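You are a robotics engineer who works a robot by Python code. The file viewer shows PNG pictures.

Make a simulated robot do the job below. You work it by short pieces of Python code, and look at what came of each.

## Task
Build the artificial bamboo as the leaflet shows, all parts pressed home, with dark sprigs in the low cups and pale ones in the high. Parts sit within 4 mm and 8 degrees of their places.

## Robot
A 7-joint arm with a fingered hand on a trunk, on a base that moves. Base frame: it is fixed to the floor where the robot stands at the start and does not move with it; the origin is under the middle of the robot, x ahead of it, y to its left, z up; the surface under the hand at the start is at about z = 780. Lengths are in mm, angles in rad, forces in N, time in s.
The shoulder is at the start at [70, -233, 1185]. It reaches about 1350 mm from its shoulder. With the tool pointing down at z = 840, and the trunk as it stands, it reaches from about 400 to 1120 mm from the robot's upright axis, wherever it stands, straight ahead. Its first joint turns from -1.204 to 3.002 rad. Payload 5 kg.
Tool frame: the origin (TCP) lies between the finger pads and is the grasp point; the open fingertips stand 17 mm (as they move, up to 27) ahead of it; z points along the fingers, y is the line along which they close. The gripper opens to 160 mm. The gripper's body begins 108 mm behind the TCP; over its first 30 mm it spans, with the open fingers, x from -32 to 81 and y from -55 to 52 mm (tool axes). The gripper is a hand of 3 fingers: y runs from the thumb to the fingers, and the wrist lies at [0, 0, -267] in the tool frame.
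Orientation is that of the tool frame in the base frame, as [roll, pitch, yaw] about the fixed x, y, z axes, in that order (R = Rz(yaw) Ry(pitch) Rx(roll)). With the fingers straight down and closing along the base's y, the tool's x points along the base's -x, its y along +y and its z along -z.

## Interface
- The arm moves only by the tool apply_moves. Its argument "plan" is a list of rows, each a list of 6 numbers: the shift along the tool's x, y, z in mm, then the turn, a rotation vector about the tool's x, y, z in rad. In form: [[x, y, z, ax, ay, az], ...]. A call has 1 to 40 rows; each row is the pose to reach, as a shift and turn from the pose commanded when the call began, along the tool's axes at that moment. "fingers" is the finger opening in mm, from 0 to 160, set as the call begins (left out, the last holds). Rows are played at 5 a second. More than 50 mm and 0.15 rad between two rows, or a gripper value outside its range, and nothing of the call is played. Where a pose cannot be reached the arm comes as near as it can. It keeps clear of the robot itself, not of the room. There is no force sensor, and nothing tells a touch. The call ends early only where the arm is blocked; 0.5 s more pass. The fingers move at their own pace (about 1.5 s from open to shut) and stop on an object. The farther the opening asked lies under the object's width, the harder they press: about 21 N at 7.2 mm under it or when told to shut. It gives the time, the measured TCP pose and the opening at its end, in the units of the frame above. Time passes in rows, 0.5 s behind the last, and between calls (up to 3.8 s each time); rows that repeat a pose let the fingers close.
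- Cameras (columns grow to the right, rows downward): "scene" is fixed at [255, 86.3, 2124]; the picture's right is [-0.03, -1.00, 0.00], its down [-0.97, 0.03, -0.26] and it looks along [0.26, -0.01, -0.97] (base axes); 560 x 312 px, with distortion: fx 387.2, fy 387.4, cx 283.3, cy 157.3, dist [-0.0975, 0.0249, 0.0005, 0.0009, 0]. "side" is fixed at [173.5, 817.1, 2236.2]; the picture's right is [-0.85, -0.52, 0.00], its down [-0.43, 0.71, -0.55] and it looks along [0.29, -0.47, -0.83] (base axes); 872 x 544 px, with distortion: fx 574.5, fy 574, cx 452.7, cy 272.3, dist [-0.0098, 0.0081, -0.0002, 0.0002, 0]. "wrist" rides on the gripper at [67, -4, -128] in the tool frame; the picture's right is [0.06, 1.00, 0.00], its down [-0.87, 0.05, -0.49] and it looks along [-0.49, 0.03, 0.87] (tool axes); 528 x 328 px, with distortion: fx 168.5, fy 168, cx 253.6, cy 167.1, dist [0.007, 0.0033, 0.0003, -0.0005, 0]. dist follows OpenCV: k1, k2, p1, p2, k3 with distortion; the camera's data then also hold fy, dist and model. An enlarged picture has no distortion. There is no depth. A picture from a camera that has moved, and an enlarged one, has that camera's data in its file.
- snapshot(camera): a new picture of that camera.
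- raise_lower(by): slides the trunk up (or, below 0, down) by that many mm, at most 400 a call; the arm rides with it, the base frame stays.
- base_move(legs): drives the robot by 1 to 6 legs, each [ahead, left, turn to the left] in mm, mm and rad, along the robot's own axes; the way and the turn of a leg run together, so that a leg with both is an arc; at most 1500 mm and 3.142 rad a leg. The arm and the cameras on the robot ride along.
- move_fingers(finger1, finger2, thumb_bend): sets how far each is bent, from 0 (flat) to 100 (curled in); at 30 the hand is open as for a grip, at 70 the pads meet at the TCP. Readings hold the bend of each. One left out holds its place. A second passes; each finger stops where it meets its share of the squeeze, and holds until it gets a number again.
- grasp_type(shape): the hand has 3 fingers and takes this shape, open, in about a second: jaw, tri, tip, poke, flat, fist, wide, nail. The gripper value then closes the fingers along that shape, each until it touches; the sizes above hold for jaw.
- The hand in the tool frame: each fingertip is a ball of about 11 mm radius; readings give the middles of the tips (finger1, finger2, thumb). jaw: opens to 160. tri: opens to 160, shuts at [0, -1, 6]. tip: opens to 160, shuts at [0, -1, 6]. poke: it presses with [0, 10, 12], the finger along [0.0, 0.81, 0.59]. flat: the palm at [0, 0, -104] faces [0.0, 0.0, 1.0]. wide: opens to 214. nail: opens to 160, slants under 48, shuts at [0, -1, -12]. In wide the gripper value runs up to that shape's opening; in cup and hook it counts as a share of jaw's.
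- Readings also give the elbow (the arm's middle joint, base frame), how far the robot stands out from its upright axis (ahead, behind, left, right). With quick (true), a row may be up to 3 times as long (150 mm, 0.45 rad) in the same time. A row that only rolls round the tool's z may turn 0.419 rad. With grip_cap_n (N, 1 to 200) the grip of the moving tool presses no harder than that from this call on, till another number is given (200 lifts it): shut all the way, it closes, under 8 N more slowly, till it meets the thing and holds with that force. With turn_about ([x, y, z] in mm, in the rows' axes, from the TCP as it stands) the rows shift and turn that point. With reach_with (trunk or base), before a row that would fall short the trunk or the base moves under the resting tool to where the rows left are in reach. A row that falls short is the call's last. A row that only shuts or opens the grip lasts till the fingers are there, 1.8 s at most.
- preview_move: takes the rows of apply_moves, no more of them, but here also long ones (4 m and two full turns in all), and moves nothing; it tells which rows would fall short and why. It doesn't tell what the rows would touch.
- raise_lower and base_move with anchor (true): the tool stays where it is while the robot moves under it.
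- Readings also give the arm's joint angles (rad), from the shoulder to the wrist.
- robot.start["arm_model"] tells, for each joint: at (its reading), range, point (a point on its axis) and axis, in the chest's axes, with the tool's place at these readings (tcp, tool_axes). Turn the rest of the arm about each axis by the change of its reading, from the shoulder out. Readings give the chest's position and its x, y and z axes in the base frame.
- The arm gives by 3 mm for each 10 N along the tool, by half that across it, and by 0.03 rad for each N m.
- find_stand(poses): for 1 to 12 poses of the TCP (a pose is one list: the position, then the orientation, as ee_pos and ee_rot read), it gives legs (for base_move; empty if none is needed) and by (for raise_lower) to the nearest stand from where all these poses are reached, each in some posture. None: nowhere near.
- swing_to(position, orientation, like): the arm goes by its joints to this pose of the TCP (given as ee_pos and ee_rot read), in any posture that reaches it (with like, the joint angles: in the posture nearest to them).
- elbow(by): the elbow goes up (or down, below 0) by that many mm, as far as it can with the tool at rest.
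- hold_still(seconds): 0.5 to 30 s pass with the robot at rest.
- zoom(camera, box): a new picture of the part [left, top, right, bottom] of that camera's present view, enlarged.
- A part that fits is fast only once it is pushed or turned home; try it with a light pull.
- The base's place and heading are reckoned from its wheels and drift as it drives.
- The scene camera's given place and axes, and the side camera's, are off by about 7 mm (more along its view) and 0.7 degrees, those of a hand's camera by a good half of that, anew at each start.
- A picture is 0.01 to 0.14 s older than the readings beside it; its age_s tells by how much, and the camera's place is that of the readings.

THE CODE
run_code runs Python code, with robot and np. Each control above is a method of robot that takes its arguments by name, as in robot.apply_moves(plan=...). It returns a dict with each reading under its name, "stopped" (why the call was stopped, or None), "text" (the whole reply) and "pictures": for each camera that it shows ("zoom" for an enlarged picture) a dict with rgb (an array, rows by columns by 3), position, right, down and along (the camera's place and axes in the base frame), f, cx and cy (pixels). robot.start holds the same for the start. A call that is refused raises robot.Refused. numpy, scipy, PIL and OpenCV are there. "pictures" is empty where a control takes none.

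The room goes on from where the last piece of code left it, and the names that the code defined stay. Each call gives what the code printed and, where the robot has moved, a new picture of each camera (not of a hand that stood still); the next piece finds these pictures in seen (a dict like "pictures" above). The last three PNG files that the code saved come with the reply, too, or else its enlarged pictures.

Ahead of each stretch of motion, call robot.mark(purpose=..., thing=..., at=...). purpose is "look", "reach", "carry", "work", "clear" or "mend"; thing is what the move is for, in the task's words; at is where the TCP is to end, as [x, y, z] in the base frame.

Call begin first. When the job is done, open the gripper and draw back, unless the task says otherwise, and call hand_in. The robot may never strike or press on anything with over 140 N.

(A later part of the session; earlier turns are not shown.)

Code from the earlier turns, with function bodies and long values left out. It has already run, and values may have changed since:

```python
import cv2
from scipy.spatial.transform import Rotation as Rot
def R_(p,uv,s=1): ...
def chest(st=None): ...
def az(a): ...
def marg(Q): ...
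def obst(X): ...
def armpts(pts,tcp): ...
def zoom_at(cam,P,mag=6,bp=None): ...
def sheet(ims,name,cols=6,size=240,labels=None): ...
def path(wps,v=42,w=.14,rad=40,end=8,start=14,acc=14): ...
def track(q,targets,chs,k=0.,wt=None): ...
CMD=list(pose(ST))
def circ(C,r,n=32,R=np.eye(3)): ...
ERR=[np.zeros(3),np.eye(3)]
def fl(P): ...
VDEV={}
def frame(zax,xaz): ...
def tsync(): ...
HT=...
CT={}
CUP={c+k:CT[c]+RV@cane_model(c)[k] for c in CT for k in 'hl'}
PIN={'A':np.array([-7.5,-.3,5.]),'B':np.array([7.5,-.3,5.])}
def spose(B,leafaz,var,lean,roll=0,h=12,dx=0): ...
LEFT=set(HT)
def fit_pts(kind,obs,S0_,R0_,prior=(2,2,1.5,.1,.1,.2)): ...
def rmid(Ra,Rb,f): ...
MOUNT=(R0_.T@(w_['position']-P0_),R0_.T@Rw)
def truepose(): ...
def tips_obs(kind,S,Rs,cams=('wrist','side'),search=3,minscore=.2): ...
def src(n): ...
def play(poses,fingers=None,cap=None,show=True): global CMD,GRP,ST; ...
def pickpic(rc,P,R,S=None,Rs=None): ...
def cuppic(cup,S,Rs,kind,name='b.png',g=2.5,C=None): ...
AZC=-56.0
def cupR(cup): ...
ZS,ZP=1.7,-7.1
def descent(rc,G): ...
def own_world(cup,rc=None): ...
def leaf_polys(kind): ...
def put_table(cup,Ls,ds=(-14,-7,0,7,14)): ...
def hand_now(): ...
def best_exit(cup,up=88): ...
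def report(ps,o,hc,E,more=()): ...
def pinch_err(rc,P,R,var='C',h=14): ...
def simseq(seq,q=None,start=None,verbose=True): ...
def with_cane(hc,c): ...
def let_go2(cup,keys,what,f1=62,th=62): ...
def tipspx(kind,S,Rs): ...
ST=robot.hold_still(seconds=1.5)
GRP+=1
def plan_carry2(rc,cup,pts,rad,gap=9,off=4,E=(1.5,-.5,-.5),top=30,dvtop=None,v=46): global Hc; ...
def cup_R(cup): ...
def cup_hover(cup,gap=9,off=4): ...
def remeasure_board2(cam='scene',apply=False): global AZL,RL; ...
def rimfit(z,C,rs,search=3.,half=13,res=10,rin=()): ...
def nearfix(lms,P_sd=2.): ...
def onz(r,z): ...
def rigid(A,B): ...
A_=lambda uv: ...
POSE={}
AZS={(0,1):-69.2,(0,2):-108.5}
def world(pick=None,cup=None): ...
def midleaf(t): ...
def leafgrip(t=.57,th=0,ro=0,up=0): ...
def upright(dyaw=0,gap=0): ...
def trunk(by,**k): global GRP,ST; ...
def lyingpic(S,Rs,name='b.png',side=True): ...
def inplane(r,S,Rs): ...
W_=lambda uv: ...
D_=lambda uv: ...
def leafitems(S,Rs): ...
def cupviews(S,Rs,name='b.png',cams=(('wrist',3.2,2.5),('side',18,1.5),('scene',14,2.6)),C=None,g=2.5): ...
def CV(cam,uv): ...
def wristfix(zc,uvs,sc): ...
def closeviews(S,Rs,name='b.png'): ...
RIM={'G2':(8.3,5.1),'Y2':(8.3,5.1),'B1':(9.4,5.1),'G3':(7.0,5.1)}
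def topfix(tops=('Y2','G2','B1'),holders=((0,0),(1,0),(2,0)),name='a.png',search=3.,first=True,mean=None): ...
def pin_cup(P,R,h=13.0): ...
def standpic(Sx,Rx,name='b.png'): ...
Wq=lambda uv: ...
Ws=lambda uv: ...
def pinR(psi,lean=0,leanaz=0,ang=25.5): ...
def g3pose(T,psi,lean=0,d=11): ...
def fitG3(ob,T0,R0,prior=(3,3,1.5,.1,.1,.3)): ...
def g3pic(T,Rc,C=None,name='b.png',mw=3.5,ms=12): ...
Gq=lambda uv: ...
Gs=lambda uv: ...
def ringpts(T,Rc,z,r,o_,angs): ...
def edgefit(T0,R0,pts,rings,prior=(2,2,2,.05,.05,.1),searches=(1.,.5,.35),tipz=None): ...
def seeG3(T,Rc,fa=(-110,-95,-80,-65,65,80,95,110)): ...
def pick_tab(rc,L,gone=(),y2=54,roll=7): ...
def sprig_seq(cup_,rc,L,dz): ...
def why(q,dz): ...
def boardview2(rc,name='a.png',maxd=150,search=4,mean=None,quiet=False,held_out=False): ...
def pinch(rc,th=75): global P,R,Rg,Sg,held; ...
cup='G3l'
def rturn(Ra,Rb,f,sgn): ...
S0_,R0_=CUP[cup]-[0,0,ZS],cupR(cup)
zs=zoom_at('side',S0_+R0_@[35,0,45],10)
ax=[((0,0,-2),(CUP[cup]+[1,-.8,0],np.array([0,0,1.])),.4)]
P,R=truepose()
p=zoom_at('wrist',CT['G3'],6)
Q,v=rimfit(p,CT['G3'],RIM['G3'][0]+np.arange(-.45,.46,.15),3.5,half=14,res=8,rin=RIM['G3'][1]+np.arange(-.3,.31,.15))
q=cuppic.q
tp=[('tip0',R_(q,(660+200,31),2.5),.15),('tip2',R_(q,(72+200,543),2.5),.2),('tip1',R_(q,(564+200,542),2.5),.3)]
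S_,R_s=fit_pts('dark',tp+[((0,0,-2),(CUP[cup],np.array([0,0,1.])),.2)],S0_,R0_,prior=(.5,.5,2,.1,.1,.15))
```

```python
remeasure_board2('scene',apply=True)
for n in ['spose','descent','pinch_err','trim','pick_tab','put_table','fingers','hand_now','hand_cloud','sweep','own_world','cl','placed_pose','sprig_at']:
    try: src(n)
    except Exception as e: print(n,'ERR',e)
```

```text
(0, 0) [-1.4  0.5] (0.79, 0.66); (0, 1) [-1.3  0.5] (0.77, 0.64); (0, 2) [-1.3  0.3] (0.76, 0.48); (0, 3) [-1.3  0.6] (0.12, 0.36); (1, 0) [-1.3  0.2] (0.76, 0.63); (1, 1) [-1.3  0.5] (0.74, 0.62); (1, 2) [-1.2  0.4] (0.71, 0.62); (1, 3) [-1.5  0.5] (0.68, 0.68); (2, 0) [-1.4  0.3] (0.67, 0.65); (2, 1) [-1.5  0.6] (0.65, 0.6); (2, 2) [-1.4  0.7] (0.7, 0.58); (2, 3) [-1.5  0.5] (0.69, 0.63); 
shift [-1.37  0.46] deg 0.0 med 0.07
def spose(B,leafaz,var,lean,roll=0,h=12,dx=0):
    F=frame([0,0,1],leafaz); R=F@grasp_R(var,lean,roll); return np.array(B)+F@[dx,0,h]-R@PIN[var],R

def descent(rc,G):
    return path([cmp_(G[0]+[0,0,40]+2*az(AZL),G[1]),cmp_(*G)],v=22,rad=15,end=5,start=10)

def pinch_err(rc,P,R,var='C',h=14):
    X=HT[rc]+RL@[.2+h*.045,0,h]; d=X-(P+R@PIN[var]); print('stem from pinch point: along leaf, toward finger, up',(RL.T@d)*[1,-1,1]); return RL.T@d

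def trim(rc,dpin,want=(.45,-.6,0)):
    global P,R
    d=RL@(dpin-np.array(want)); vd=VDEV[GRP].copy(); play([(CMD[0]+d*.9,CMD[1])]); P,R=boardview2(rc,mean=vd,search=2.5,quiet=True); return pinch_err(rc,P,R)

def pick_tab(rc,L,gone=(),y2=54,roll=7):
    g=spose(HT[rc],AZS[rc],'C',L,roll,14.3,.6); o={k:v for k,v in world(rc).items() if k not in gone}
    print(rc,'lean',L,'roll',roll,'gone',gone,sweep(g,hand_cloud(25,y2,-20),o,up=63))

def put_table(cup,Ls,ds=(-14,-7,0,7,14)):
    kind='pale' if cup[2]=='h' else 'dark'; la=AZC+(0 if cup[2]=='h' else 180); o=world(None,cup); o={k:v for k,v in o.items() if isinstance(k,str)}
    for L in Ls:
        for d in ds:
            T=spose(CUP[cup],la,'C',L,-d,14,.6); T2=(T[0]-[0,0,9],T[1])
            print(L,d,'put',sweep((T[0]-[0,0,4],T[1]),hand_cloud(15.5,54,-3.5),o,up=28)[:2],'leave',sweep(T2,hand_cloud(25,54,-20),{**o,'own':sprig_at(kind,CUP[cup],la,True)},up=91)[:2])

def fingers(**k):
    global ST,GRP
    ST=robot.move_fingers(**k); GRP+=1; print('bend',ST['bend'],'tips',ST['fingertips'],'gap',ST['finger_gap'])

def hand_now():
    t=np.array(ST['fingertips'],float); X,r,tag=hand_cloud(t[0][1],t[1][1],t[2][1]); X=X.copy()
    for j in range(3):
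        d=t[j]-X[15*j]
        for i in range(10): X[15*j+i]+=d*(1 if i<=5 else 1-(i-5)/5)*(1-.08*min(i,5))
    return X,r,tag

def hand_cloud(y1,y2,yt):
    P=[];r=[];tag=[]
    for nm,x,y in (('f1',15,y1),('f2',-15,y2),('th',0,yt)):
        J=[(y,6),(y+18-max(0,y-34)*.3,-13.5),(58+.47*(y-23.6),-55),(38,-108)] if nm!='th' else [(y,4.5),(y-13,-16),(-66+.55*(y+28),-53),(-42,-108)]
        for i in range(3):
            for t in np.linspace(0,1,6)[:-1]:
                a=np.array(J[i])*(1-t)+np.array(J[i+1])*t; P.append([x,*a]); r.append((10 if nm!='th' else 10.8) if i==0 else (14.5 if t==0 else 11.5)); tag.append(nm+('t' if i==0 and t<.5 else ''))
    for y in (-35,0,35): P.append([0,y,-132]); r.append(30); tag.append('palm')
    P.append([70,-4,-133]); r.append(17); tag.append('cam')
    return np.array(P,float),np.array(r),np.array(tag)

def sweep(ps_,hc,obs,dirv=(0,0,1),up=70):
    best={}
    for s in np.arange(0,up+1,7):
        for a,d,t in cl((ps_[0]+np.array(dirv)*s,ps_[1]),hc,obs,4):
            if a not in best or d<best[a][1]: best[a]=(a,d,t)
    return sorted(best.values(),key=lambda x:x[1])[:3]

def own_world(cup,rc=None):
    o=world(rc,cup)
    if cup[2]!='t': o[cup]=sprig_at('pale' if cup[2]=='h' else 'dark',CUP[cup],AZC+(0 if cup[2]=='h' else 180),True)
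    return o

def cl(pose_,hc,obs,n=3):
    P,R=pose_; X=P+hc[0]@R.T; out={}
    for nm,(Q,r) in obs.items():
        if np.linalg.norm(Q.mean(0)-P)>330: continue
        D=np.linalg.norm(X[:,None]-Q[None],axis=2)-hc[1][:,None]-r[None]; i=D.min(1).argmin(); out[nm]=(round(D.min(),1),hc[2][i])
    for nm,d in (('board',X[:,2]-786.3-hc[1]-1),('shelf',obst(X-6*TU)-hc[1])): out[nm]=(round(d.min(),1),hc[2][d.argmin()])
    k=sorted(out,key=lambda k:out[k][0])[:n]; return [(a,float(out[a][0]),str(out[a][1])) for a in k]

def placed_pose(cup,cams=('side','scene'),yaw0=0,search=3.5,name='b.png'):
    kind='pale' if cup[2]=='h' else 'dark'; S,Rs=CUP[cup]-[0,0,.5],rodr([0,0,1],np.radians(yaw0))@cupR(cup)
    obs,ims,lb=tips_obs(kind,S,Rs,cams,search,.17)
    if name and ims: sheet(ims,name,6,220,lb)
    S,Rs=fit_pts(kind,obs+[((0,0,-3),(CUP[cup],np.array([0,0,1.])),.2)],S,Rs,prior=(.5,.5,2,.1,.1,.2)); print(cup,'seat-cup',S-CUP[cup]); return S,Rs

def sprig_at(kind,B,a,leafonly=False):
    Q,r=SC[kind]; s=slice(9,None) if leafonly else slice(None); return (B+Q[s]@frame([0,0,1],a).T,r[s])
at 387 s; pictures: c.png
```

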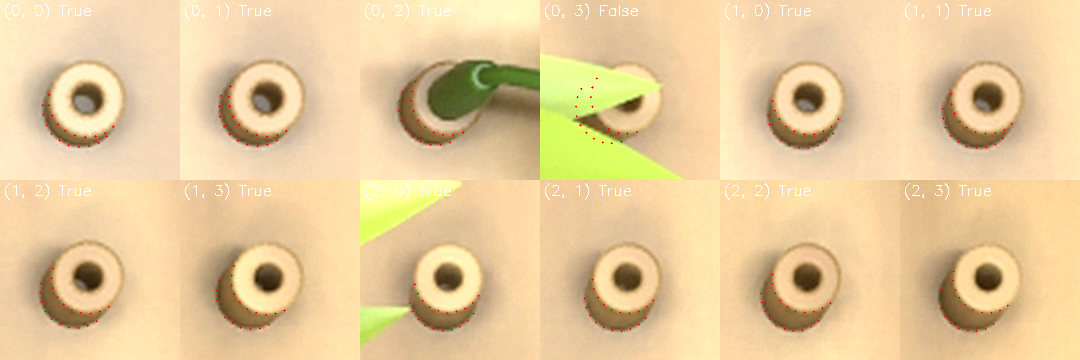

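```python
rc=(0,2); cup='G3h'
S_,R_s=POSE[rc]; S_=HT[rc]+[0,0,-.1]
obs,ims,lb=tips_obs('pale',S_,R_s,('side','scene'),3,.17); sheet(ims,'a.png',6,200,lb)
S_,R_s=fit_pts('pale',obs+[((0,0,-3),(HT[rc],np.array([0,0,1.])),.2)],S_,R_s,prior=(.5,.5,.5,.05,.05,.1))
POSE[rc]=(S_,R_s); AZS[rc]=AZL=round(float(np.degrees(np.arctan2(R_s[1,0],R_s[0,0]))),1); RL=frame([0,0,1],AZL); print(AZL,LEFT)
for L in (8,12,16,20,24,28): pick_tab(rc,L)
put_table(cup,(8,12,16,20,24,28,32),ds=(-3,4,10))
```

```text
resid [('tip0', 0.3), ('pt', 0.0)] seat [ 449.64 -161.23  797.  ] tilt [0.78 0.34] yaw -109.0 peg sd [0.27 0.27 0.54]
-109.0 {(0, 2)}
(0, 2) lean 8 roll 7 gone () [((0, 2), 9.3, 'tht'), ('board', 11.0, 'tht'), ('shelf', 131.0, 'palm')]
(0, 2) lean 12 roll 7 gone () [((0, 2), 9.5, 'tht'), ('board', 10.5, 'tht'), ('shelf', 133.0, 'palm')]
(0, 2) lean 16 roll 7 gone () [((0, 2), 9.7, 'tht'), ('board', 10.0, 'tht'), ('shelf', 135.4, 'palm')]
(0, 2) lean 20 roll 7 gone () [('board', 9.5, 'tht'), ((0, 2), 9.7, 'tht'), ('shelf', 138.2, 'palm')]
(0, 2) lean 24 roll 7 gone () [('board', 9.0, 'tht'), ((0, 2), 9.8, 'tht'), ('shelf', 141.4, 'palm')]
(0, 2) lean 28 roll 7 gone () [('board', 8.6, 'tht'), ((0, 2), 9.9, 'tht'), ('shelf', 145.1, 'palm')]
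8 -3 put [('G3', 6.5, 'tht'), ('G3l', 19.5, 'f2t')] leave [('own', 8.1, 'tht'), ('G3', 11.6, 'f1t')]
8 4 put [('G3', 7.7, 'tht'), ('G3l', 13.1, 'f2t')] leave [('own', 5.4, 'tht'), ('G3', 9.3, 'f1t')]
8 10 put [('G3', 7.5, 'f1t'), ('G3l', 7.7, 'f2t')] leave [('own', 3.1, 'tht'), ('G3', 7.2, 'f1t')]
12 -3 put [('G3', 6.5, 'tht'), ('G3l', 20.1, 'f2t')] leave [('own', 8.1, 'tht'), ('G3', 11.6, 'f1t')]
12 4 put [('G3', 7.7, 'tht'), ('G3l', 13.9, 'f2t')] leave [('own', 5.5, 'tht'), ('G3', 9.3, 'f1t')]
12 10 put [('G3', 7.8, 'f1t'), ('G3l', 8.7, 'f2t')] leave [('own', 3.2, 'tht'), ('G3', 7.3, 'f1t')]
16 -3 put [('G3', 6.5, 'tht'), ('G3l', 21.2, 'f2t')] leave [('own', 8.2, 'tht'), ('G3', 11.7, 'f1t')]
16 4 put [('G3', 7.7, 'tht'), ('G3l', 15.2, 'f2t')] leave [('own', 5.7, 'tht'), ('G3', 9.4, 'f1t')]
16 10 put [('G3', 7.8, 'f1t'), ('G3l', 10.4, 'f2t')] leave [('own', 2.9, 'th'), ('G3', 7.4, 'f1t')]
20 -3 put [('G3', 6.5, 'tht'), ('G3l', 22.6, 'f2t')] leave [('own', 8.3, 'tht'), ('G3', 11.8, 'f1t')]
20 4 put [('G3', 7.8, 'tht'), ('G3l', 16.9, 'f2t')] leave [('own', 5.9, 'th'), ('G3', 9.6, 'f1t')]
20 10 put [('G3', 7.8, 'f1t'), ('G3l', 12.6, 'f2t')] leave [('own', 2.6, 'th'), ('G3', 7.6, 'f1t')]
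24 -3 put [('G3', 6.5, 'tht'), ('G3l', 24.5, 'f2t')] leave [('own', 8.4, 'tht'), ('G3', 11.9, 'f1t')]
24 4 put [('G3', 7.8, 'tht'), ('G3l', 19.1, 'f2t')] leave [('own', 5.9, 'th'), ('G3', 9.7, 'f1t')]
24 10 put [('G3', 7.9, 'f1t'), ('G3l', 15.1, 'f2t')] leave [('own', 2.2, 'th'), ('G3', 7.7, 'f1t')]
28 -3 put [('G3', 6.5, 'tht'), ('G3l', 26.6, 'f2t')] leave [('own', 8.6, 'tht'), ('G3', 12.1, 'f1t')]
28 4 put [('G3', 7.8, 'tht'), ('G3l', 21.6, 'f2t')] leave [('own', 5.5, 'th'), ('G3', 9.9, 'f1t')]
28 10 put [('G3', 7.9, 'f1t'), ('G3l', 17.8, 'f2t')] leave [('own', 1.7, 'th'), ('G3', 7.9, 'f1t')]
32 -3 put [('G3', 6.6, 'tht'), ('G3l', 29.0, 'f2t')] leave [('own', 8.8, 'tht'), ('G3', 12.3, 'f1t')]
32 4 put [('G3', 7.8, 'tht'), ('G3l', 24.3, 'f2t')] leave [('own', 5.2, 'th'), ('G3', 10.0, 'f1t')]
32 10 put [('G3', 7.9, 'f1t'), ('G3l', 20.7, 'f2t')] leave [('own', 1.5, 'th'), ('G3', 8.1, 'f1t')]
at 387 s; pictures: a.png
```

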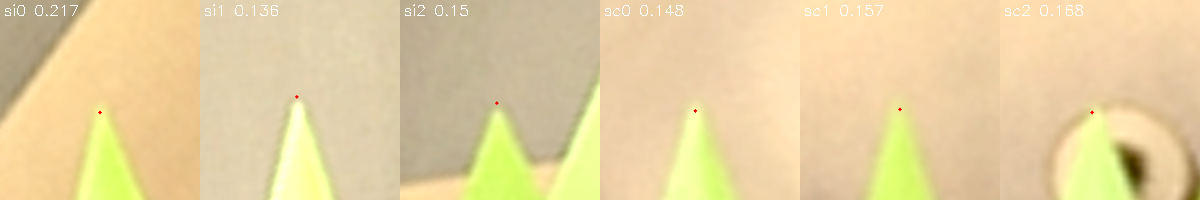

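```python
obs,ims,lb=tips_obs('pale',S_,R_s,('side','scene'),2,.12)
S_,R_s=fit_pts('pale',obs+[((0,0,-3),(HT[rc],np.array([0,0,1.])),.2)],S_,R_s,prior=(.5,.5,.5,.05,.05,.1))
POSE[rc]=(S_,R_s); AZS[rc]=AZL=round(float(np.degrees(np.arctan2(R_s[1,0],R_s[0,0]))),1); RL=frame([0,0,1],AZL); print(AZL)
def yawof(R): return np.degrees(np.arctan2(R[1,0],R[0,0]))
for L in (12,20,27):
    g=spose(HT[rc],AZS[rc],'C',L,7,14.3,.6); p=spose(CUP[cup],AZC,'C',L+2,-3,14,.6)
    print('L',L,'yaws',yawof(CMD[1]),yawof(g[1]),yawof(p[1]))
    for dz in (0,-140):
        seq=[('exit',(CMD[0]+[0,0,85],CMD[1]),0),('a',(np.array([470,100,1180.]),rturn(CMD[1],g[1],.3,1)),0),('b',(np.array([450,-60,1050.]),rturn(CMD[1],g[1],.8,1)),0),('pick',g,dz),('c',(np.array([450,-90,1000.]),g[1]),0),('mid',(np.array([480,60,1170.]),rmid(g[1],p[1],.7)),0),('over',(p[0]+[0,0,35],p[1]),0),('put',p,0),('exit',(p[0]+[0,0,85],p[1]),0)]
        print(dz,simseq(seq,verbose=False))
```

```text
resid [('tip0', 0.59), ('tip1', 0.41), ('tip2', 0.12), ('tip0', 0.41), ('tip1', 0.14), ('tip2', 0.48), ('pt', 0.09)] seat [ 449.65 -161.21  796.9 ] tilt [-0.28 -0.5 ] yaw -107.9 peg sd [0.23 0.22 0.38]
-107.9
L 12 yaws 80.73225862448086 -136.63948024100583 -94.90413786452916
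0 [('exit', 0, 0.06, 0.06, 217, np.float64(0.0)), ('a', 0, 0.08, 0.18, 182, np.float64(0.0)), ('b', 0, 0.21, 0.5, 101, np.float64(0.0)), ('pick', 0, 0.58, 0.68, 92, np.float64(0.0)), ('c', 0, 0.62, 0.62, 93, np.float64(0.0)), ('mid', 0, 0.38, 0.38, 46, np.float64(0.0)), ('over', 0, 0.42, 0.51, 90, np.float64(0.0)), ('put', 0, 0.52, 0.53, 87, np.float64(0.0)), ('exit', 0, 0.48, 0.48, 97, np.float64(0.0))]
-140 [('exit', 0, 0.06, 0.06, 217, np.float64(0.0)), ('a', 0, 0.08, 0.18, 182, np.float64(0.0)), ('b', 0, 0.21, 0.5, 101, np.float64(0.0)), ('pick', -140, 0.39, 0.74, 90, np.float64(0.0)), ('c', 0, 0.62, 0.62, 89, np.float64(0.0)), ('mid', 0, 0.36, 0.36, 47, np.float64(0.0)), ('over', 0, 0.39, 0.49, 96, np.float64(0.0)), ('put', 0, 0.5, 0.54, 92, np.float64(0.0)), ('exit', 0, 0.42, 0.42, 105, np.float64(0.0))]
L 20 yaws 80.73225862448086 -137.50979312642176 -95.91847175401891
0 [('exit', 0, 0.06, 0.06, 217, np.float64(0.0)), ('a', 0, 0.08, 0.17, 194, np.float64(0.0)), ('b', 0, 0.19, 0.5, 121, np.float64(0.0)), ('pick', 0, 0.38, 0.38, 95, np.float64(0.0)), ('c', 0, 0.38, 0.64, 108, np.float64(0.0)), ('mid', 0, 0.46, 0.46, 22, np.float64(0.0)), ('over', 0, 0.27, 0.27, 64, np.float64(0.0)), ('put', 0, 0.28, 0.3, 60, np.float64(0.1)), ('exit', 0, 0.22, 0.22, 63, np.float64(0.0))]
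-140 [('exit', 0, 0.06, 0.06, 217, np.float64(0.0)), ('a', 0, 0.08, 0.17, 194, np.float64(0.0)), ('b', 0, 0.19, 0.5, 121, np.float64(0.0)), ('pick', -140, 0.39, 0.78, 93, np.float64(0.0)), ('c', 0, 0.59, 0.64, 98, np.float64(0.0)), ('mid', 0, 0.4, 0.4, 26, np.float64(0.0)), ('over', 0, 0.42, 0.51, 65, np.float64(0.0)), ('put', 0, 0.53, 0.56, 60, np.float64(0.0)), ('exit', 0, 0.44, 0.44, 75, np.float64(0.0))]
L 27 yaws 80.73225862448086 -138.76162479208458 -97.3111936504121
0 [('exit', 0, 0.06, 0.06, 217, np.float64(0.0)), ('a', 0, 0.07, 0.16, 204, np.float64(0.0)), ('b', 0, 0.18, 0.5, 141, np.float64(0.0)), ('pick', 0, 0.07, 0.41, 99, np.float64(0.0)), ('c', 0, 0.0, 0.0, 93, np.float64(74.1)), ('mid', 0, 0.24, 0.24, 12, np.float64(0.0)), ('over', 0, 0.1, 0.1, 33, np.float64(0.0)), ('put', 0, 0.11, 0.13, 28, np.float64(0.0)), ('exit', 0, 0.05, 0.05, 43, np.float64(0.0))]
-140 [('exit', 0, 0.06, 0.06, 217, np.float64(0.0)), ('a', 0, 0.07, 0.16, 204, np.float64(0.0)), ('b', 0, 0.18, 0.5, 141, np.float64(0.0)), ('pick', -140, 0.4, 0.66, 99, np.float64(0.1)), ('c', 0, 0.19, 0.68, 109, np.float64(0.0)), ('mid', 0, 0.43, 0.43, 12, np.float64(0.0)), ('over', 0, 0.45, 0.52, 33, np.float64(0.0)), ('put', 0, 0.54, 0.57, 28, np.float64(0.0)), ('exit', 0, 0.45, 0.45, 43, np.float64(0.0))]
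at 387 s; pictures: 5161_zoom.png, 5162_zoom.png, 5163_zoom.png
```

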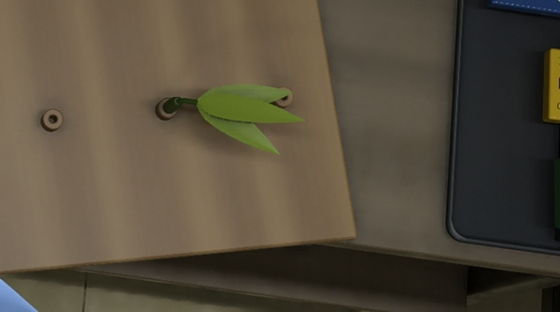

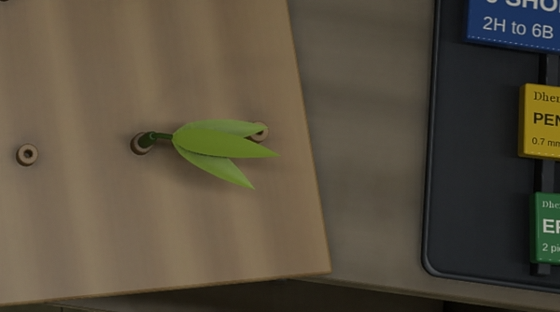

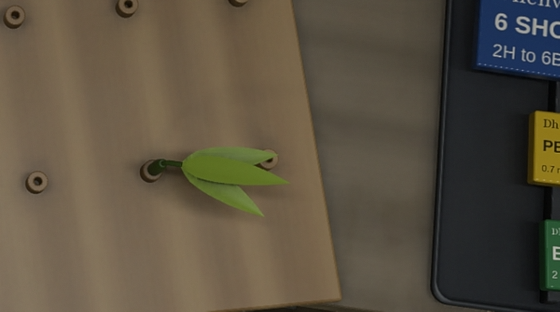

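```python
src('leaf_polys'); print(MOUNT)
def leafview(L,roll,kind='pale',size=300):
    P_,R_t=spose(np.zeros(3),0,'C',L,roll,14,.6); o=P_+R_t@MOUNT[0]
    d=-o+[0,0,0]; d=d/np.linalg.norm(d); r=np.cross(d,[0,0,1.]); r/=np.linalg.norm(r); u=np.cross(r,d)
    def pr(X):
        X=np.atleast_2d(X)-o; return np.c_[size/2+(X@r)/(X@d)*size*2.2,size*.6-(X@u)/(X@d)*size*2.2]
    im=np.full((size,size,3),230,np.uint8)
    for z_,rr,c in ((-7,2,(255,0,0)),(1.7,3.4,(0,0,255)),(-9,4.7,(0,150,150)),(-18,4.7,(0,150,150))): cv2.polylines(im,[np.round(pr(circ(np.array([0,0,z_]),rr))).astype(np.int32)],True,c,1)
    ov=im.copy()
    for a,b in leaf_polys(kind):
        A,B=pr(a),pr(b)
        for j in range(len(A)-1): cv2.fillConvexPoly(ov,np.round(np.array([A[j],A[j+1],B[j+1],B[j]])).astype(np.int32),(80,200,60))
    return cv2.addWeighted(im,.3,ov,.7,0)
ims=[];lb=[]
for roll in (-3,-8,3):
    for L in (4,8,12,16,22,28,34): ims.append(leafview(L,roll)); lb.append(f'L{L} r{roll}')
sheet(ims,'a.png',7,200,lb)
```

```text
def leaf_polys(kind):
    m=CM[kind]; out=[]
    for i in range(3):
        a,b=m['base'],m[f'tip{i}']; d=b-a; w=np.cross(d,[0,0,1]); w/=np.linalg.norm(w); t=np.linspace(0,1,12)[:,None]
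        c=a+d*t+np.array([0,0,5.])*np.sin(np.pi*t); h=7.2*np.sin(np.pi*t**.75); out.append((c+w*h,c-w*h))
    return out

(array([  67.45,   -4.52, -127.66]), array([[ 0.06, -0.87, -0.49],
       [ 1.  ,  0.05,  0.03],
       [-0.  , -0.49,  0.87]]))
at 387 s; pictures: a.png
```

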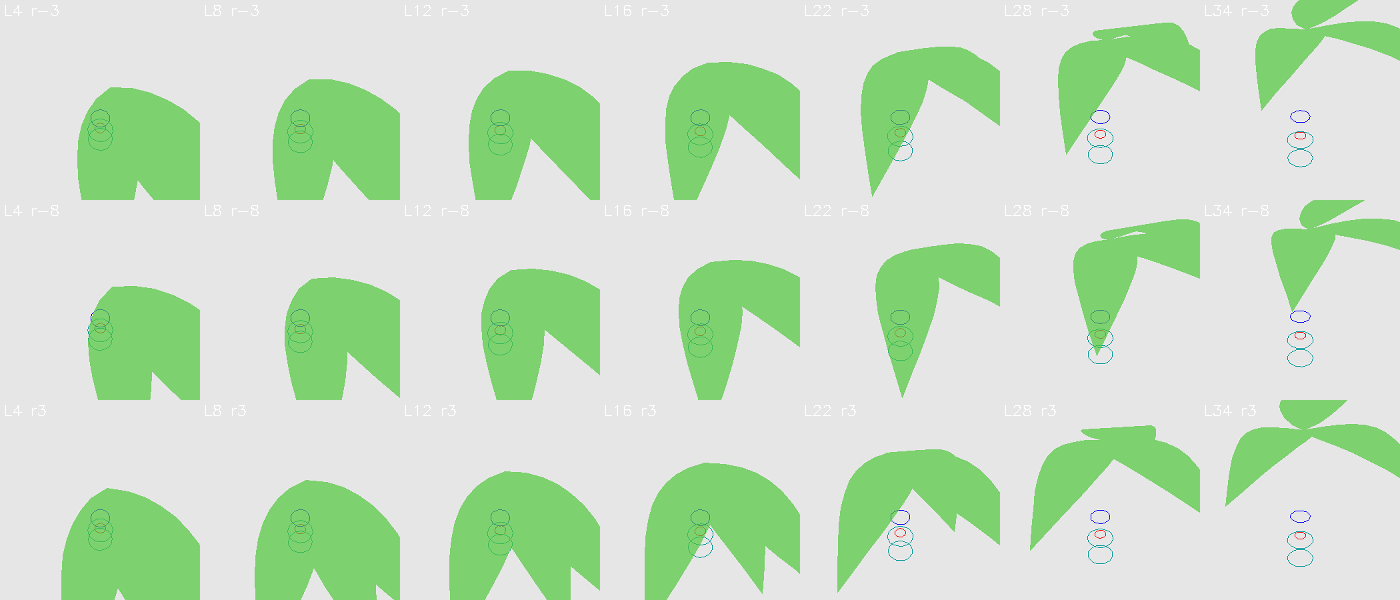

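```python
for r_ in (7,12,16): pick_tab(rc,25,roll=r_)
ch=chest(ST)
def simseq2(seq,q=None):
    q=np.array(ST['joint angles']) if q is None else q; cur=(CMD[0],CMD[1]); ch0=chest(ST)
    for nm,X,dz in seq:
        ch_=(ch0[0]+[0,0,dz],ch0[1]); n=max(3,int(np.linalg.norm(X[0]-cur[0])/45)+1,int(Rot.from_matrix(X[1]@cur[1].T).magnitude()/.14)+1)
        L=[(cur[0]+(X[0]-cur[0])*f,rmid(cur[1],X[1],f)) for f in np.arange(1,n+1)/n]; o=track(q,L+[X],ch_); q=o[-1][0]; cur=X
        best=None
        for x in o:
            Xa,r=armpts(x[1][None],x[3][None]); d=(obst(Xa)-r)[0]
            if best is None or d.min()<best[0]: best=(round(d.min()),int(d.argmin()),Xa[0,d.argmin()].round())
        print(' ',nm,dz,'marg',round(float(min(marg(x[0]) for x in o)),2),q.round(2),'clr',best,'err',round(o[-1][2],1))
for L,dz in ((24,0),(26,-100)):
    g=spose(HT[rc],AZS[rc],'C',L,12,14.3,.6); p=spose(CUP[cup],AZC,'C',L+2,2,14,.6)
    seq=[('exit',(CMD[0]+[0,0,85],CMD[1]),0),('a',(np.array([470,100,1180.]),rturn(CMD[1],g[1],.3,1)),0),('b',(np.array([440,-60,1020.]),rturn(CMD[1],g[1],.8,1)),0),('b2',(g[0]+[0,0,100],g[1]),0),('pick',g,dz),('c',(g[0]+[0,0,140],g[1]),0),('mid',(np.array([440,60,1130.]),rmid(g[1],p[1],.6)),0),('over',(p[0]+[0,0,35],p[1]),0),('put',p,0),('exit',(p[0]+[0,0,85],p[1]),0)]
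    print(L); simseq2(seq)
```

```text
(0, 2) lean 25 roll 7 gone () [('board', 8.9, 'tht'), ((0, 2), 9.8, 'tht'), ('shelf', 141.3, 'palm')]
(0, 2) lean 25 roll 12 gone () [('board', 8.9, 'tht'), ((0, 2), 10.5, 'f1t'), ('shelf', 136.9, 'palm')]
(0, 2) lean 25 roll 16 gone () [('board', 8.9, 'tht'), ((0, 2), 9.8, 'f1t'), ('shelf', 133.6, 'palm')]
24
  exit 0 marg 0.06 [ 0.78  2.06 -1.26  2.45 -0.9  -0.58  2.43] clr (204, 10, array([ 254.,   82., 1611.])) err 0.0
  a 0 marg 0.08 [ 0.94  2.4  -1.63  2.24 -0.42  0.02  1.16] clr (198, 15, array([ 304.,   78., 1500.])) err 0.0
  b 0 marg 0.19 [ 0.7   2.02 -1.84  1.56 -0.26  0.74 -0.17] clr (143, 13, array([ 320.,  -94., 1445.])) err 0.0
  b2 0 marg 0.63 [ 0.51  1.69 -1.87  1.06 -0.17  1.02 -0.62] clr (85, 18, array([ 467., -271., 1160.])) err 0.0
  pick 0 marg 0.44 [ 0.4   1.46 -2.12  0.81  0.53  1.01 -0.07] clr (80, 18, array([ 467., -271., 1127.])) err 0.0
  c 0 marg 0.27 [ 0.78  1.75 -1.94  1.08 -0.56  0.99 -0.9 ] clr (80, 18, array([ 467., -271., 1130.])) err 0.1
  mid 0 marg 0.49 [ 0.58  2.07 -1.37  1.78 -0.95  0.7  -1.14] clr (47, 14, array([ 459.,   -6., 1500.])) err 0.0
  over 0 marg 0.09 [ 0.38  1.81 -0.77  1.7  -1.38  0.59 -1.28] clr (44, 14, array([ 493.,   17., 1503.])) err 0.1
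  put 0 marg 0.1 [ 0.37  1.78 -0.8   1.68 -1.34  0.56 -1.27] clr (45, 18, array([ 674.,  101., 1362.])) err 0.1
  exit 0 marg 0.02 [ 0.39  1.85 -0.71  1.71 -1.45  0.63 -1.29] clr (49, 18, array([ 675.,  101., 1390.])) err 0.0
26
  exit 0 marg 0.06 [ 0.78  2.06 -1.26  2.45 -0.9  -0.58  2.43] clr (204, 10, array([ 254.,   82., 1611.])) err 0.0
  a 0 marg 0.07 [ 0.95  2.4  -1.64  2.25 -0.41  0.01  1.15] clr (201, 15, array([ 301.,   78., 1498.])) err 0.0
  b 0 marg 0.18 [ 0.72  2.02 -1.86  1.55 -0.23  0.76 -0.17] clr (148, 13, array([ 315.,  -98., 1441.])) err 0.0
  b2 0 marg 0.63 [ 0.55  1.67 -1.94  1.03 -0.12  1.07 -0.58] clr (83, 18, array([ 466., -279., 1156.])) err 0.0
  pick -100 marg 0.59 [ 0.61  1.68 -1.98  1.02 -0.16  1.07 -0.62] clr (79, 18, array([ 466., -279., 1123.])) err 0.0
  c 0 marg 0.33 [ 0.63  1.74 -1.88  1.07 -0.39  1.06 -0.78] clr (79, 18, array([ 466., -279., 1126.])) err 0.1
  mid 0 marg 0.47 [ 0.36  2.09 -1.31  1.77 -0.75  0.79 -1.08] clr (45, 14, array([ 463.,   -6., 1500.])) err 0.0
  over 0 marg 0.35 [ 0.01  1.94 -0.63  1.71 -1.11  0.75 -1.22] clr (41, 18, array([ 679.,   94., 1392.])) err 0.0
  put 0 marg 0.36 [-0.02  1.9  -0.62  1.69 -1.1   0.71 -1.22] clr (36, 18, array([ 680.,   94., 1357.])) err 0.0
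  exit 0 marg 0.33 [ 0.04  2.01 -0.62  1.73 -1.14  0.81 -1.22] clr (40, 18, array([ 680.,   94., 1386.])) err 0.0
at 387 s; pictures: none, as the robot has not moved
```

```python
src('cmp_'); print(PIN)
tsync(); print(ERR[0])
d0,dv=best_exit('G3l'); print(d0,dv)
G=spose(HT[rc],AZS[rc],'C',24,12,14.3,.9)
E0=np.array([3.,-2.,-2.3])
Hh=(G[0]+[0,0,62]+2*az(AZL)-E0,G[1])
C0=CMD[0].copy()
W=[(C0+d0,CMD[1]),(C0+dv+[0,0,88],CMD[1]),(np.array([480,130,1185.]),rturn(CMD[1],G[1],.25,1)),(np.array([445,-50,1060.]),rturn(CMD[1],G[1],.75,1)),(Hh[0]+[0,0,50],G[1]),Hh]
ps=path(W,rad=[5,18,50,60,25],v=46,start=8,end=8,acc=12)
report(ps,own_world('G3l',rc),hand_now(),ERR[0])
print(np.array([p for p,r in ps]).round())
```

```text
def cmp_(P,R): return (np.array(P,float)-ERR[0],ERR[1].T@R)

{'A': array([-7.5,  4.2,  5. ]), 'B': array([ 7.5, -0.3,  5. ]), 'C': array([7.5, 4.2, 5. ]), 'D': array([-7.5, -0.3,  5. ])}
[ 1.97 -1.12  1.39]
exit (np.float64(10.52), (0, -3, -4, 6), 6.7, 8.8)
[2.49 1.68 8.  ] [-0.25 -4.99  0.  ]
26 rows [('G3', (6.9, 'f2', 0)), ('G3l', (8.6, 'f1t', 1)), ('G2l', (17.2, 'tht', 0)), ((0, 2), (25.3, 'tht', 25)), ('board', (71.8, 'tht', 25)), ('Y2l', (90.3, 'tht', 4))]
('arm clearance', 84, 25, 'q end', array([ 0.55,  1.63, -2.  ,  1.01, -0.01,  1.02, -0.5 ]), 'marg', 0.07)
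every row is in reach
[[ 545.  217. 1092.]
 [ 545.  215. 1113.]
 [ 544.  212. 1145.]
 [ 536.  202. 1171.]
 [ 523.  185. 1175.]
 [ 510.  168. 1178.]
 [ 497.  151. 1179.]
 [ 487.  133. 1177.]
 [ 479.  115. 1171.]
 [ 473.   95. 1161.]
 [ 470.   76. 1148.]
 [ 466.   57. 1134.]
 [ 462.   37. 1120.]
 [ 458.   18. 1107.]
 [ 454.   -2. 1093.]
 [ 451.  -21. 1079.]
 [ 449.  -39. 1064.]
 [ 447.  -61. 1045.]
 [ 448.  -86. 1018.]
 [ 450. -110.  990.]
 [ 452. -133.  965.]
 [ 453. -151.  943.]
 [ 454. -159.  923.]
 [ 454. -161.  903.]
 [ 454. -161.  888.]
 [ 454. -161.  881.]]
at 387 s; pictures: scene, wrist, side
```

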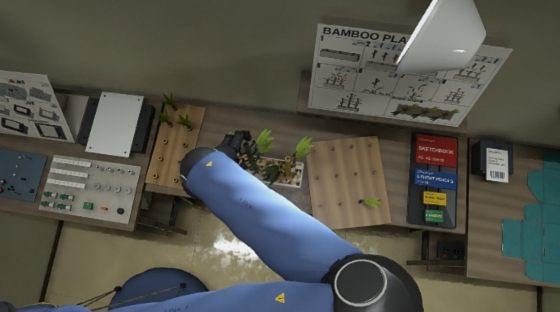

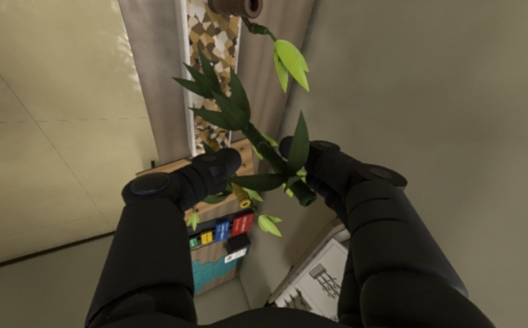

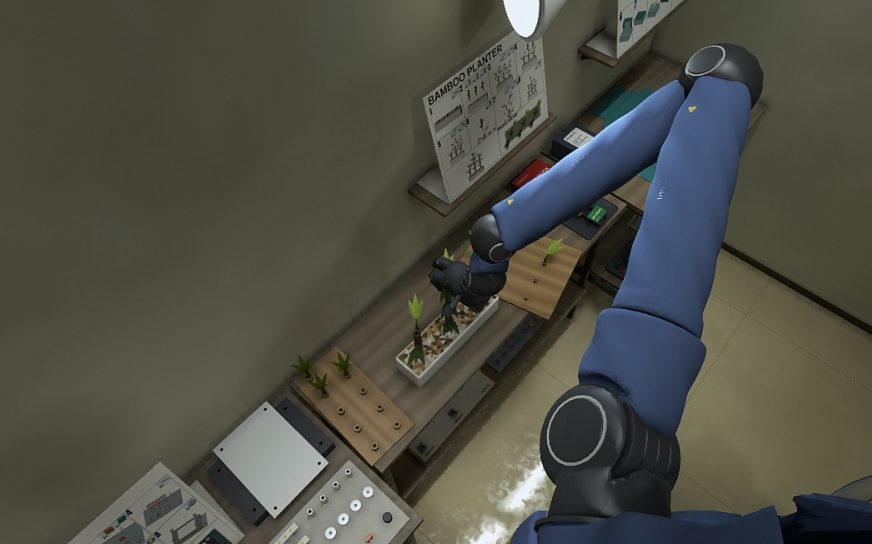

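```python
robot.mark(purpose='reach',thing='pale sprig',at=fl(G[0]))
play(ps)
P,R=boardview2(rc,mean=np.array([-2.,-2,-1.3,.005,-.004,.002]),search=4); tsync(); dp=pinch_err(rc,P,R); pickpic(rc,P,R)
```

```text
t 392.6 rows 26 tcp [ 455.7 -161.2  882.7] err [1.73 0.09 1.31] rot err(mrad) [ 4. -4. -2.] gap 41.8 q [ 0.51  1.66 -1.95  1.04 -0.03  1.   -0.52] elb [ 305.   23. 1538.]
(0, 2) [ 1.4 -0.1] (0.09, 0.17); (0, 3) [-0.1  0.2] (0.62, 0.55); (0, 1) [0.1 0.1] (0.6, 0.57); (1, 2) [ 0.  -0.1] (0.81, 0.41); (1, 3) [0.1 0. ] (0.85, 0.57); (1, 1) [0.6 1.1] (0.08, -0.01); (0, 0) [ 0.3 -0.3] (0.1, 0.22); t(0, 2)0 0.8; t(0, 2)1 1.3; t(0, 2)2 0.7; 
view dev [-2.69  0.59 -0.65] [ 9.4 -5.8  2.1] cost 6.0 n 7 true-cmd [ 2.42 -1.4   0.03] [-11.   2.  -2.]
stem from pinch point: along leaf, toward finger, up [ -1.72  -0.73 -64.65]
at 393 s; pictures: scene, wrist, side, a.png, b.png
```

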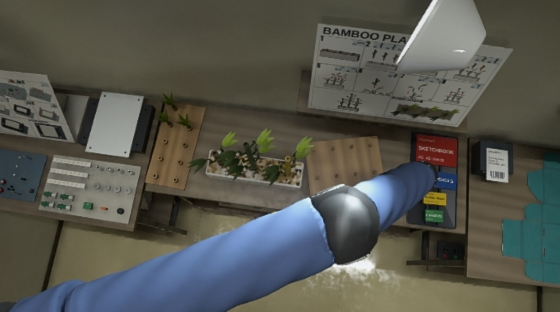

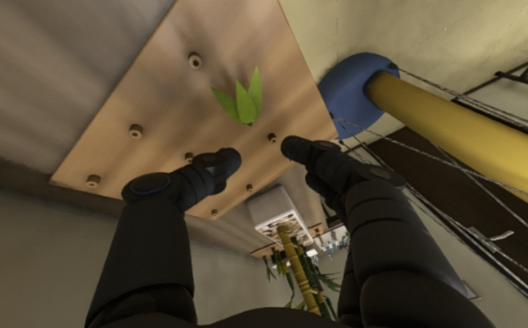

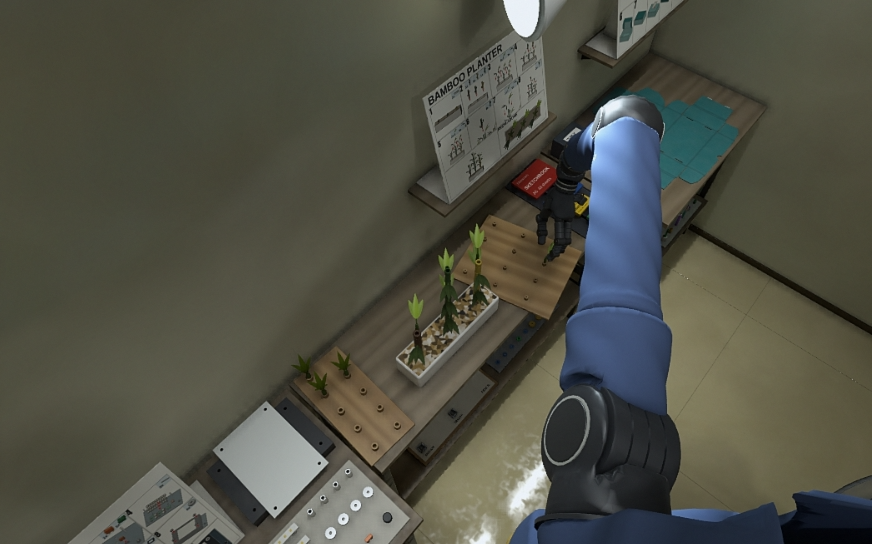

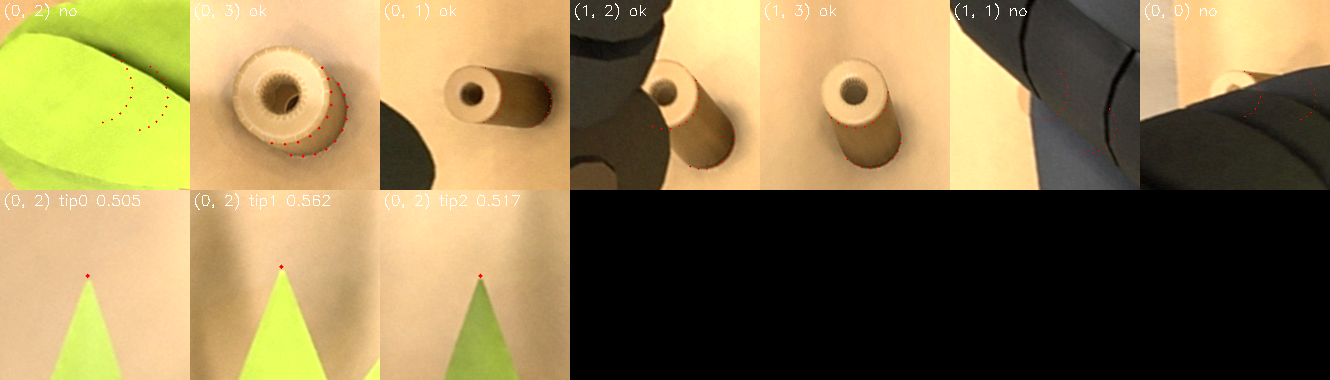

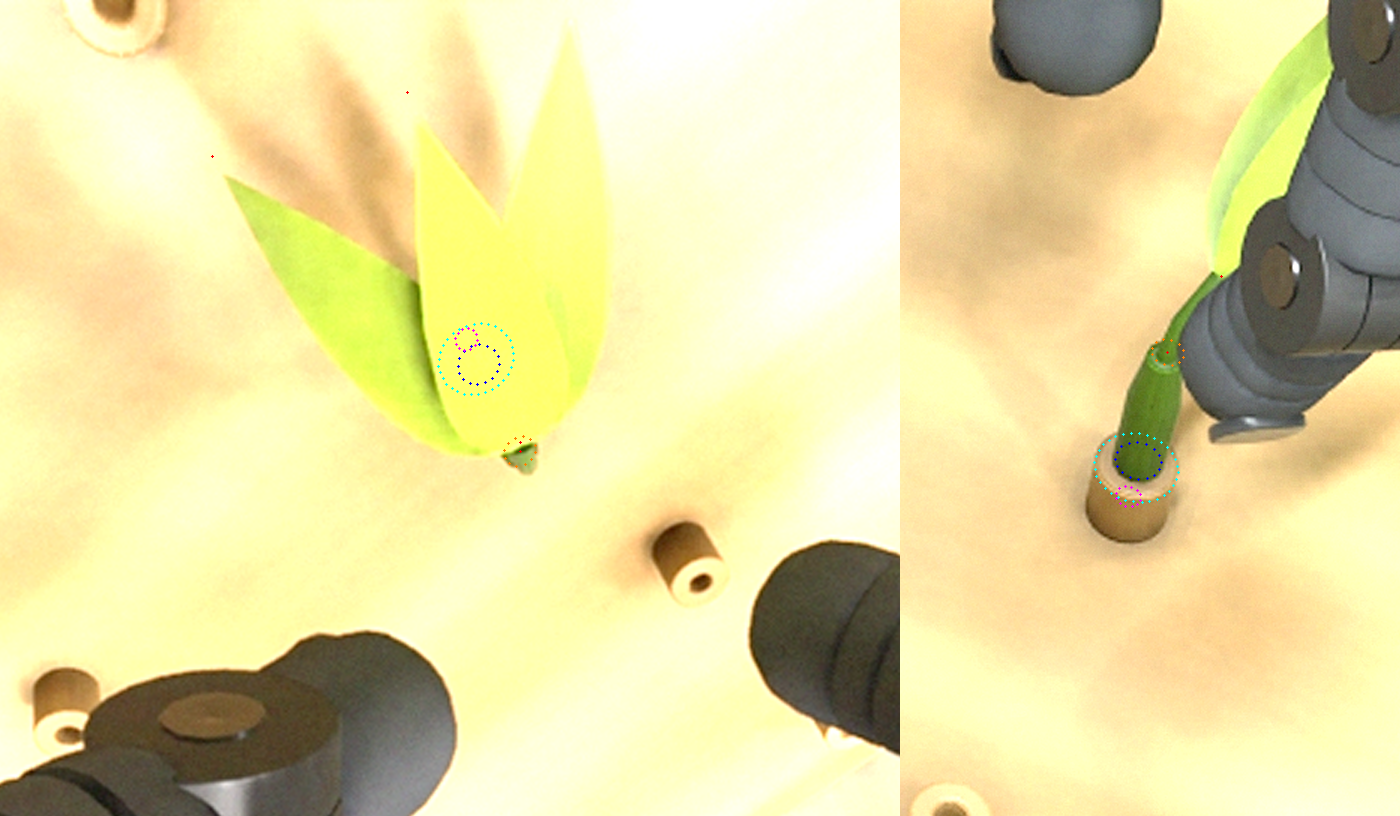

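```python
S_,R_s=POSE[rc]
obs,ims,lb=tips_obs('pale',S_,R_s,('wrist',),2.5,.2)
S_,R_s=fit_pts('pale',obs+[((0,0,-3),(HT[rc],np.array([0,0,1.])),.2)],S_,R_s,prior=(.3,.3,.3,.02,.02,.03)); POSE[rc]=(S_,R_s)
st=RL.T@(S_+R_s@[.2,0,14]-HT[rc]); print('stem at pinch height',st)
G=spose(HT[rc],AZS[rc],'C',24,12,14.3,st[0]-.6)
ps=descent(rc,G); report(ps,world(rc),hand_now(),ERR[0]); print(np.array([p for p,r in ps]).round(1))
vd=VDEV[GRP].copy(); play(ps)
P,R=boardview2(rc,mean=vd,search=2.5); dp=pinch_err(rc,P,R); print('with true stem',RL.T@(S_+R_s@[.2,0,14]-(P+R@PIN['C']))); pickpic(rc,P,R,S_,R_s)
```

```text
resid [('tip0', 0.08), ('tip1', 0.22), ('tip2', 0.21), ('pt', 0.11)] seat [ 449.6  -161.2   796.87] tilt [-0.3  -1.11] yaw -107.9 peg sd [0.19 0.22 0.3 ]
stem at pinch height [ 0.44 -0.   13.57]
5 rows [('board', (6.0, 'tht', 4)), ((0, 2), (12.3, 'f1t', 2)), ('shelf', (138.2, 'palm', 0)), ('planter', (168.1, 'f2t', 4))]
('arm clearance', 83, 1, 'q end', array([ 0.37,  1.47, -2.07,  0.83,  0.5 ,  1.01, -0.1 ]), 'marg', 0.45)
every row is in reach
[[ 454.3 -161.1  871.5]
 [ 454.9 -160.6  852.7]
 [ 455.2 -159.8  834.4]
 [ 455.4 -159.2  822.4]
 [ 455.5 -159.   817.1]]
t 394.5 rows 5 tcp [ 457.5 -159.9  819.9] err [ 2.01 -0.93  2.83] rot err(mrad) [ 2. -2. -4.] gap 41.8 q [ 0.44  1.5  -2.11  0.88  0.43  1.   -0.16] elb [ 331.   40. 1463.]
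(0, 2) [0.  0.2] (0.45, 0.06); (0, 3) [-0.1  0.2] (0.46, 0.43); (0, 1) [0.2 0.1] (0.29, 0.61); (1, 2) [ 1.5 -0.3] (0.08, 0.07); (1, 3) [0.2 0. ] (0.87, 0.48); t(0, 2)0 0.3; t(0, 2)1 0.6; t(0, 2)2 0.1; 
view dev [-2.87 -0.29 -1.15] [11.5 -5.1  2.4] cost 1.7 n 5 true-cmd [ 3.77 -2.59  0.3 ] [-14.   3.  -4.]
stem from pinch point: along leaf, toward finger, up [ 0.27  1.64 -0.58]
with true stem [-0.12 -1.65 -1.02]
at 395 s; pictures: scene, wrist, side, a.png, b.png
```

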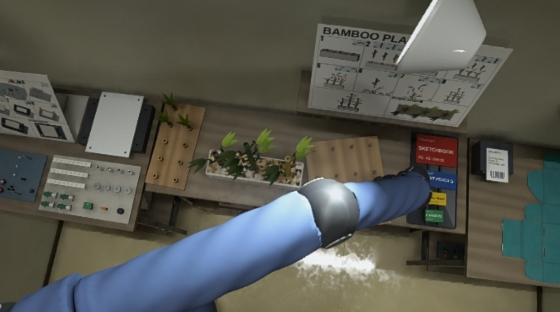

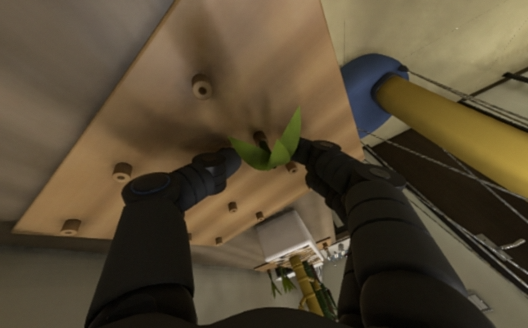

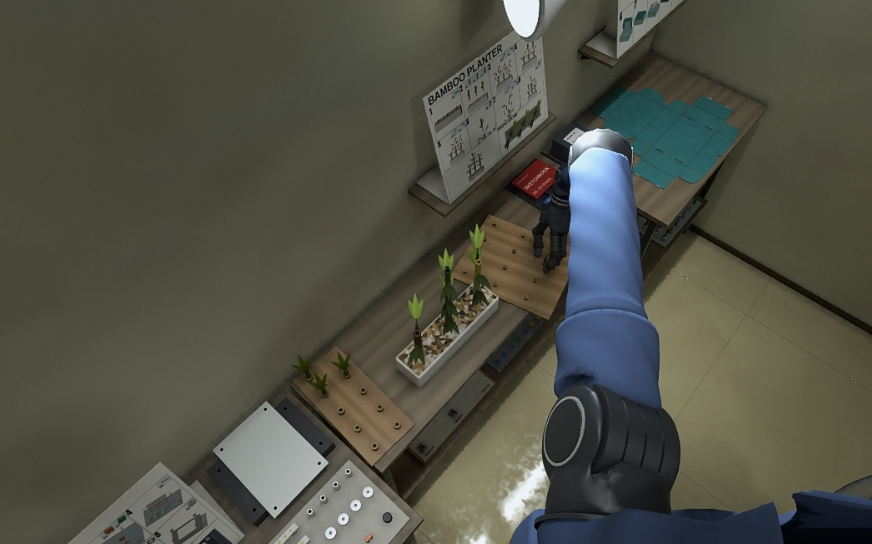

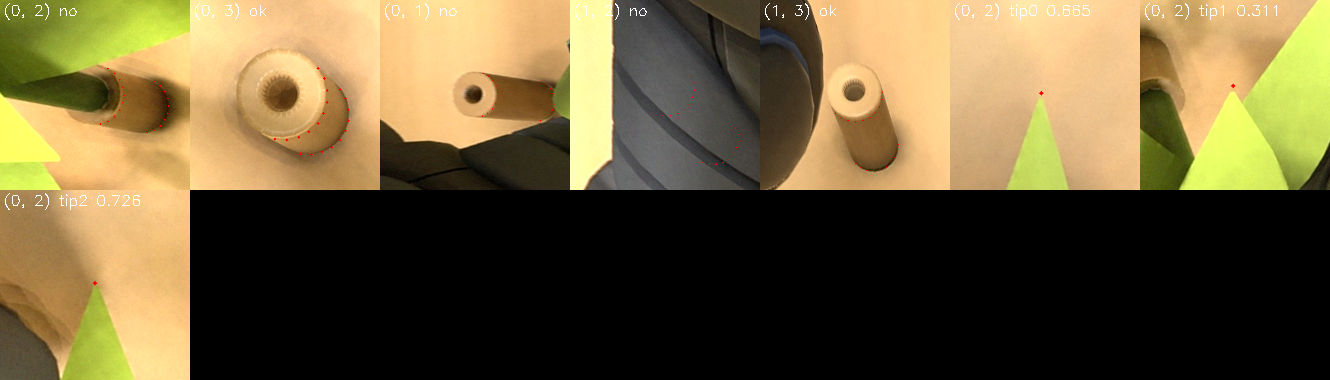

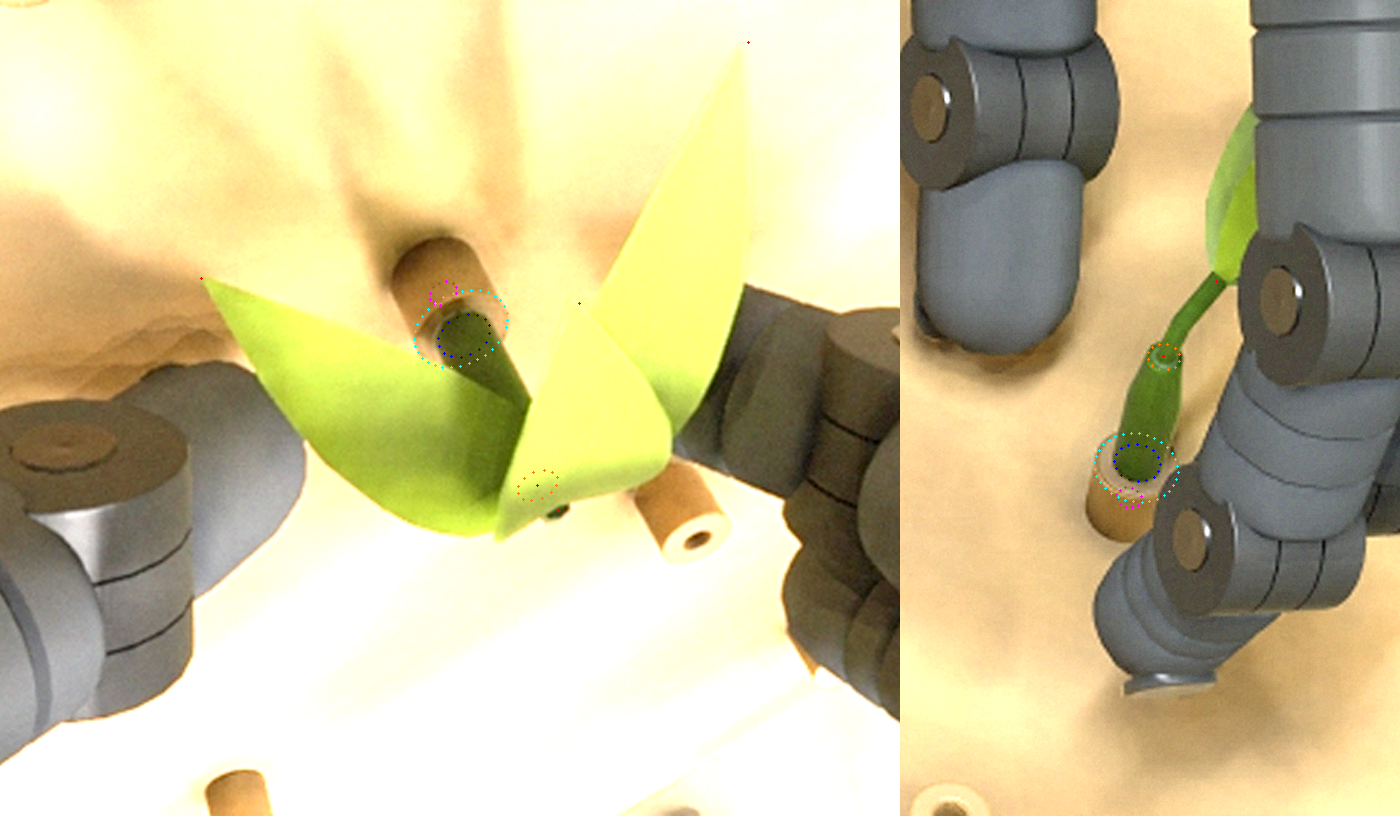

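```python
dtrue=RL.T@(S_+R_s@[.2,0,14]-(P+R@PIN['C']))
d=RL@(dtrue-np.array([.8,-1.1,-.2])); vd=VDEV[GRP].copy(); play([(CMD[0]+d*.85,CMD[1])])
P,R=boardview2(rc,mean=vd,search=2.5,quiet=True); dp=pinch_err(rc,P,R); print('with true stem',RL.T@(S_+R_s@[.2,0,14]-(P+R@PIN['C'])))
```

```text
t 395.2 rows 1 tcp [ 457.6 -158.3  819.5] err [ 2.31 -0.22  3.13] rot err(mrad) [ 2. -2. -2.] gap 41.8 q [ 0.45  1.5  -2.11  0.88  0.43  1.   -0.16] elb [ 330.   43. 1461.]
view dev [-2.34 -0.7  -0.53] [13.6 -5.2  2.7] cost 1.5 n 6 true-cmd [ 3.72 -2.82  1.1 ] [-13.   5.  -2.]
stem from pinch point: along leaf, toward finger, up [ 0.81  1.2  -0.71]
with true stem [ 0.41 -1.2  -1.14]
at 395 s; pictures: scene, wrist, side, a.png
```

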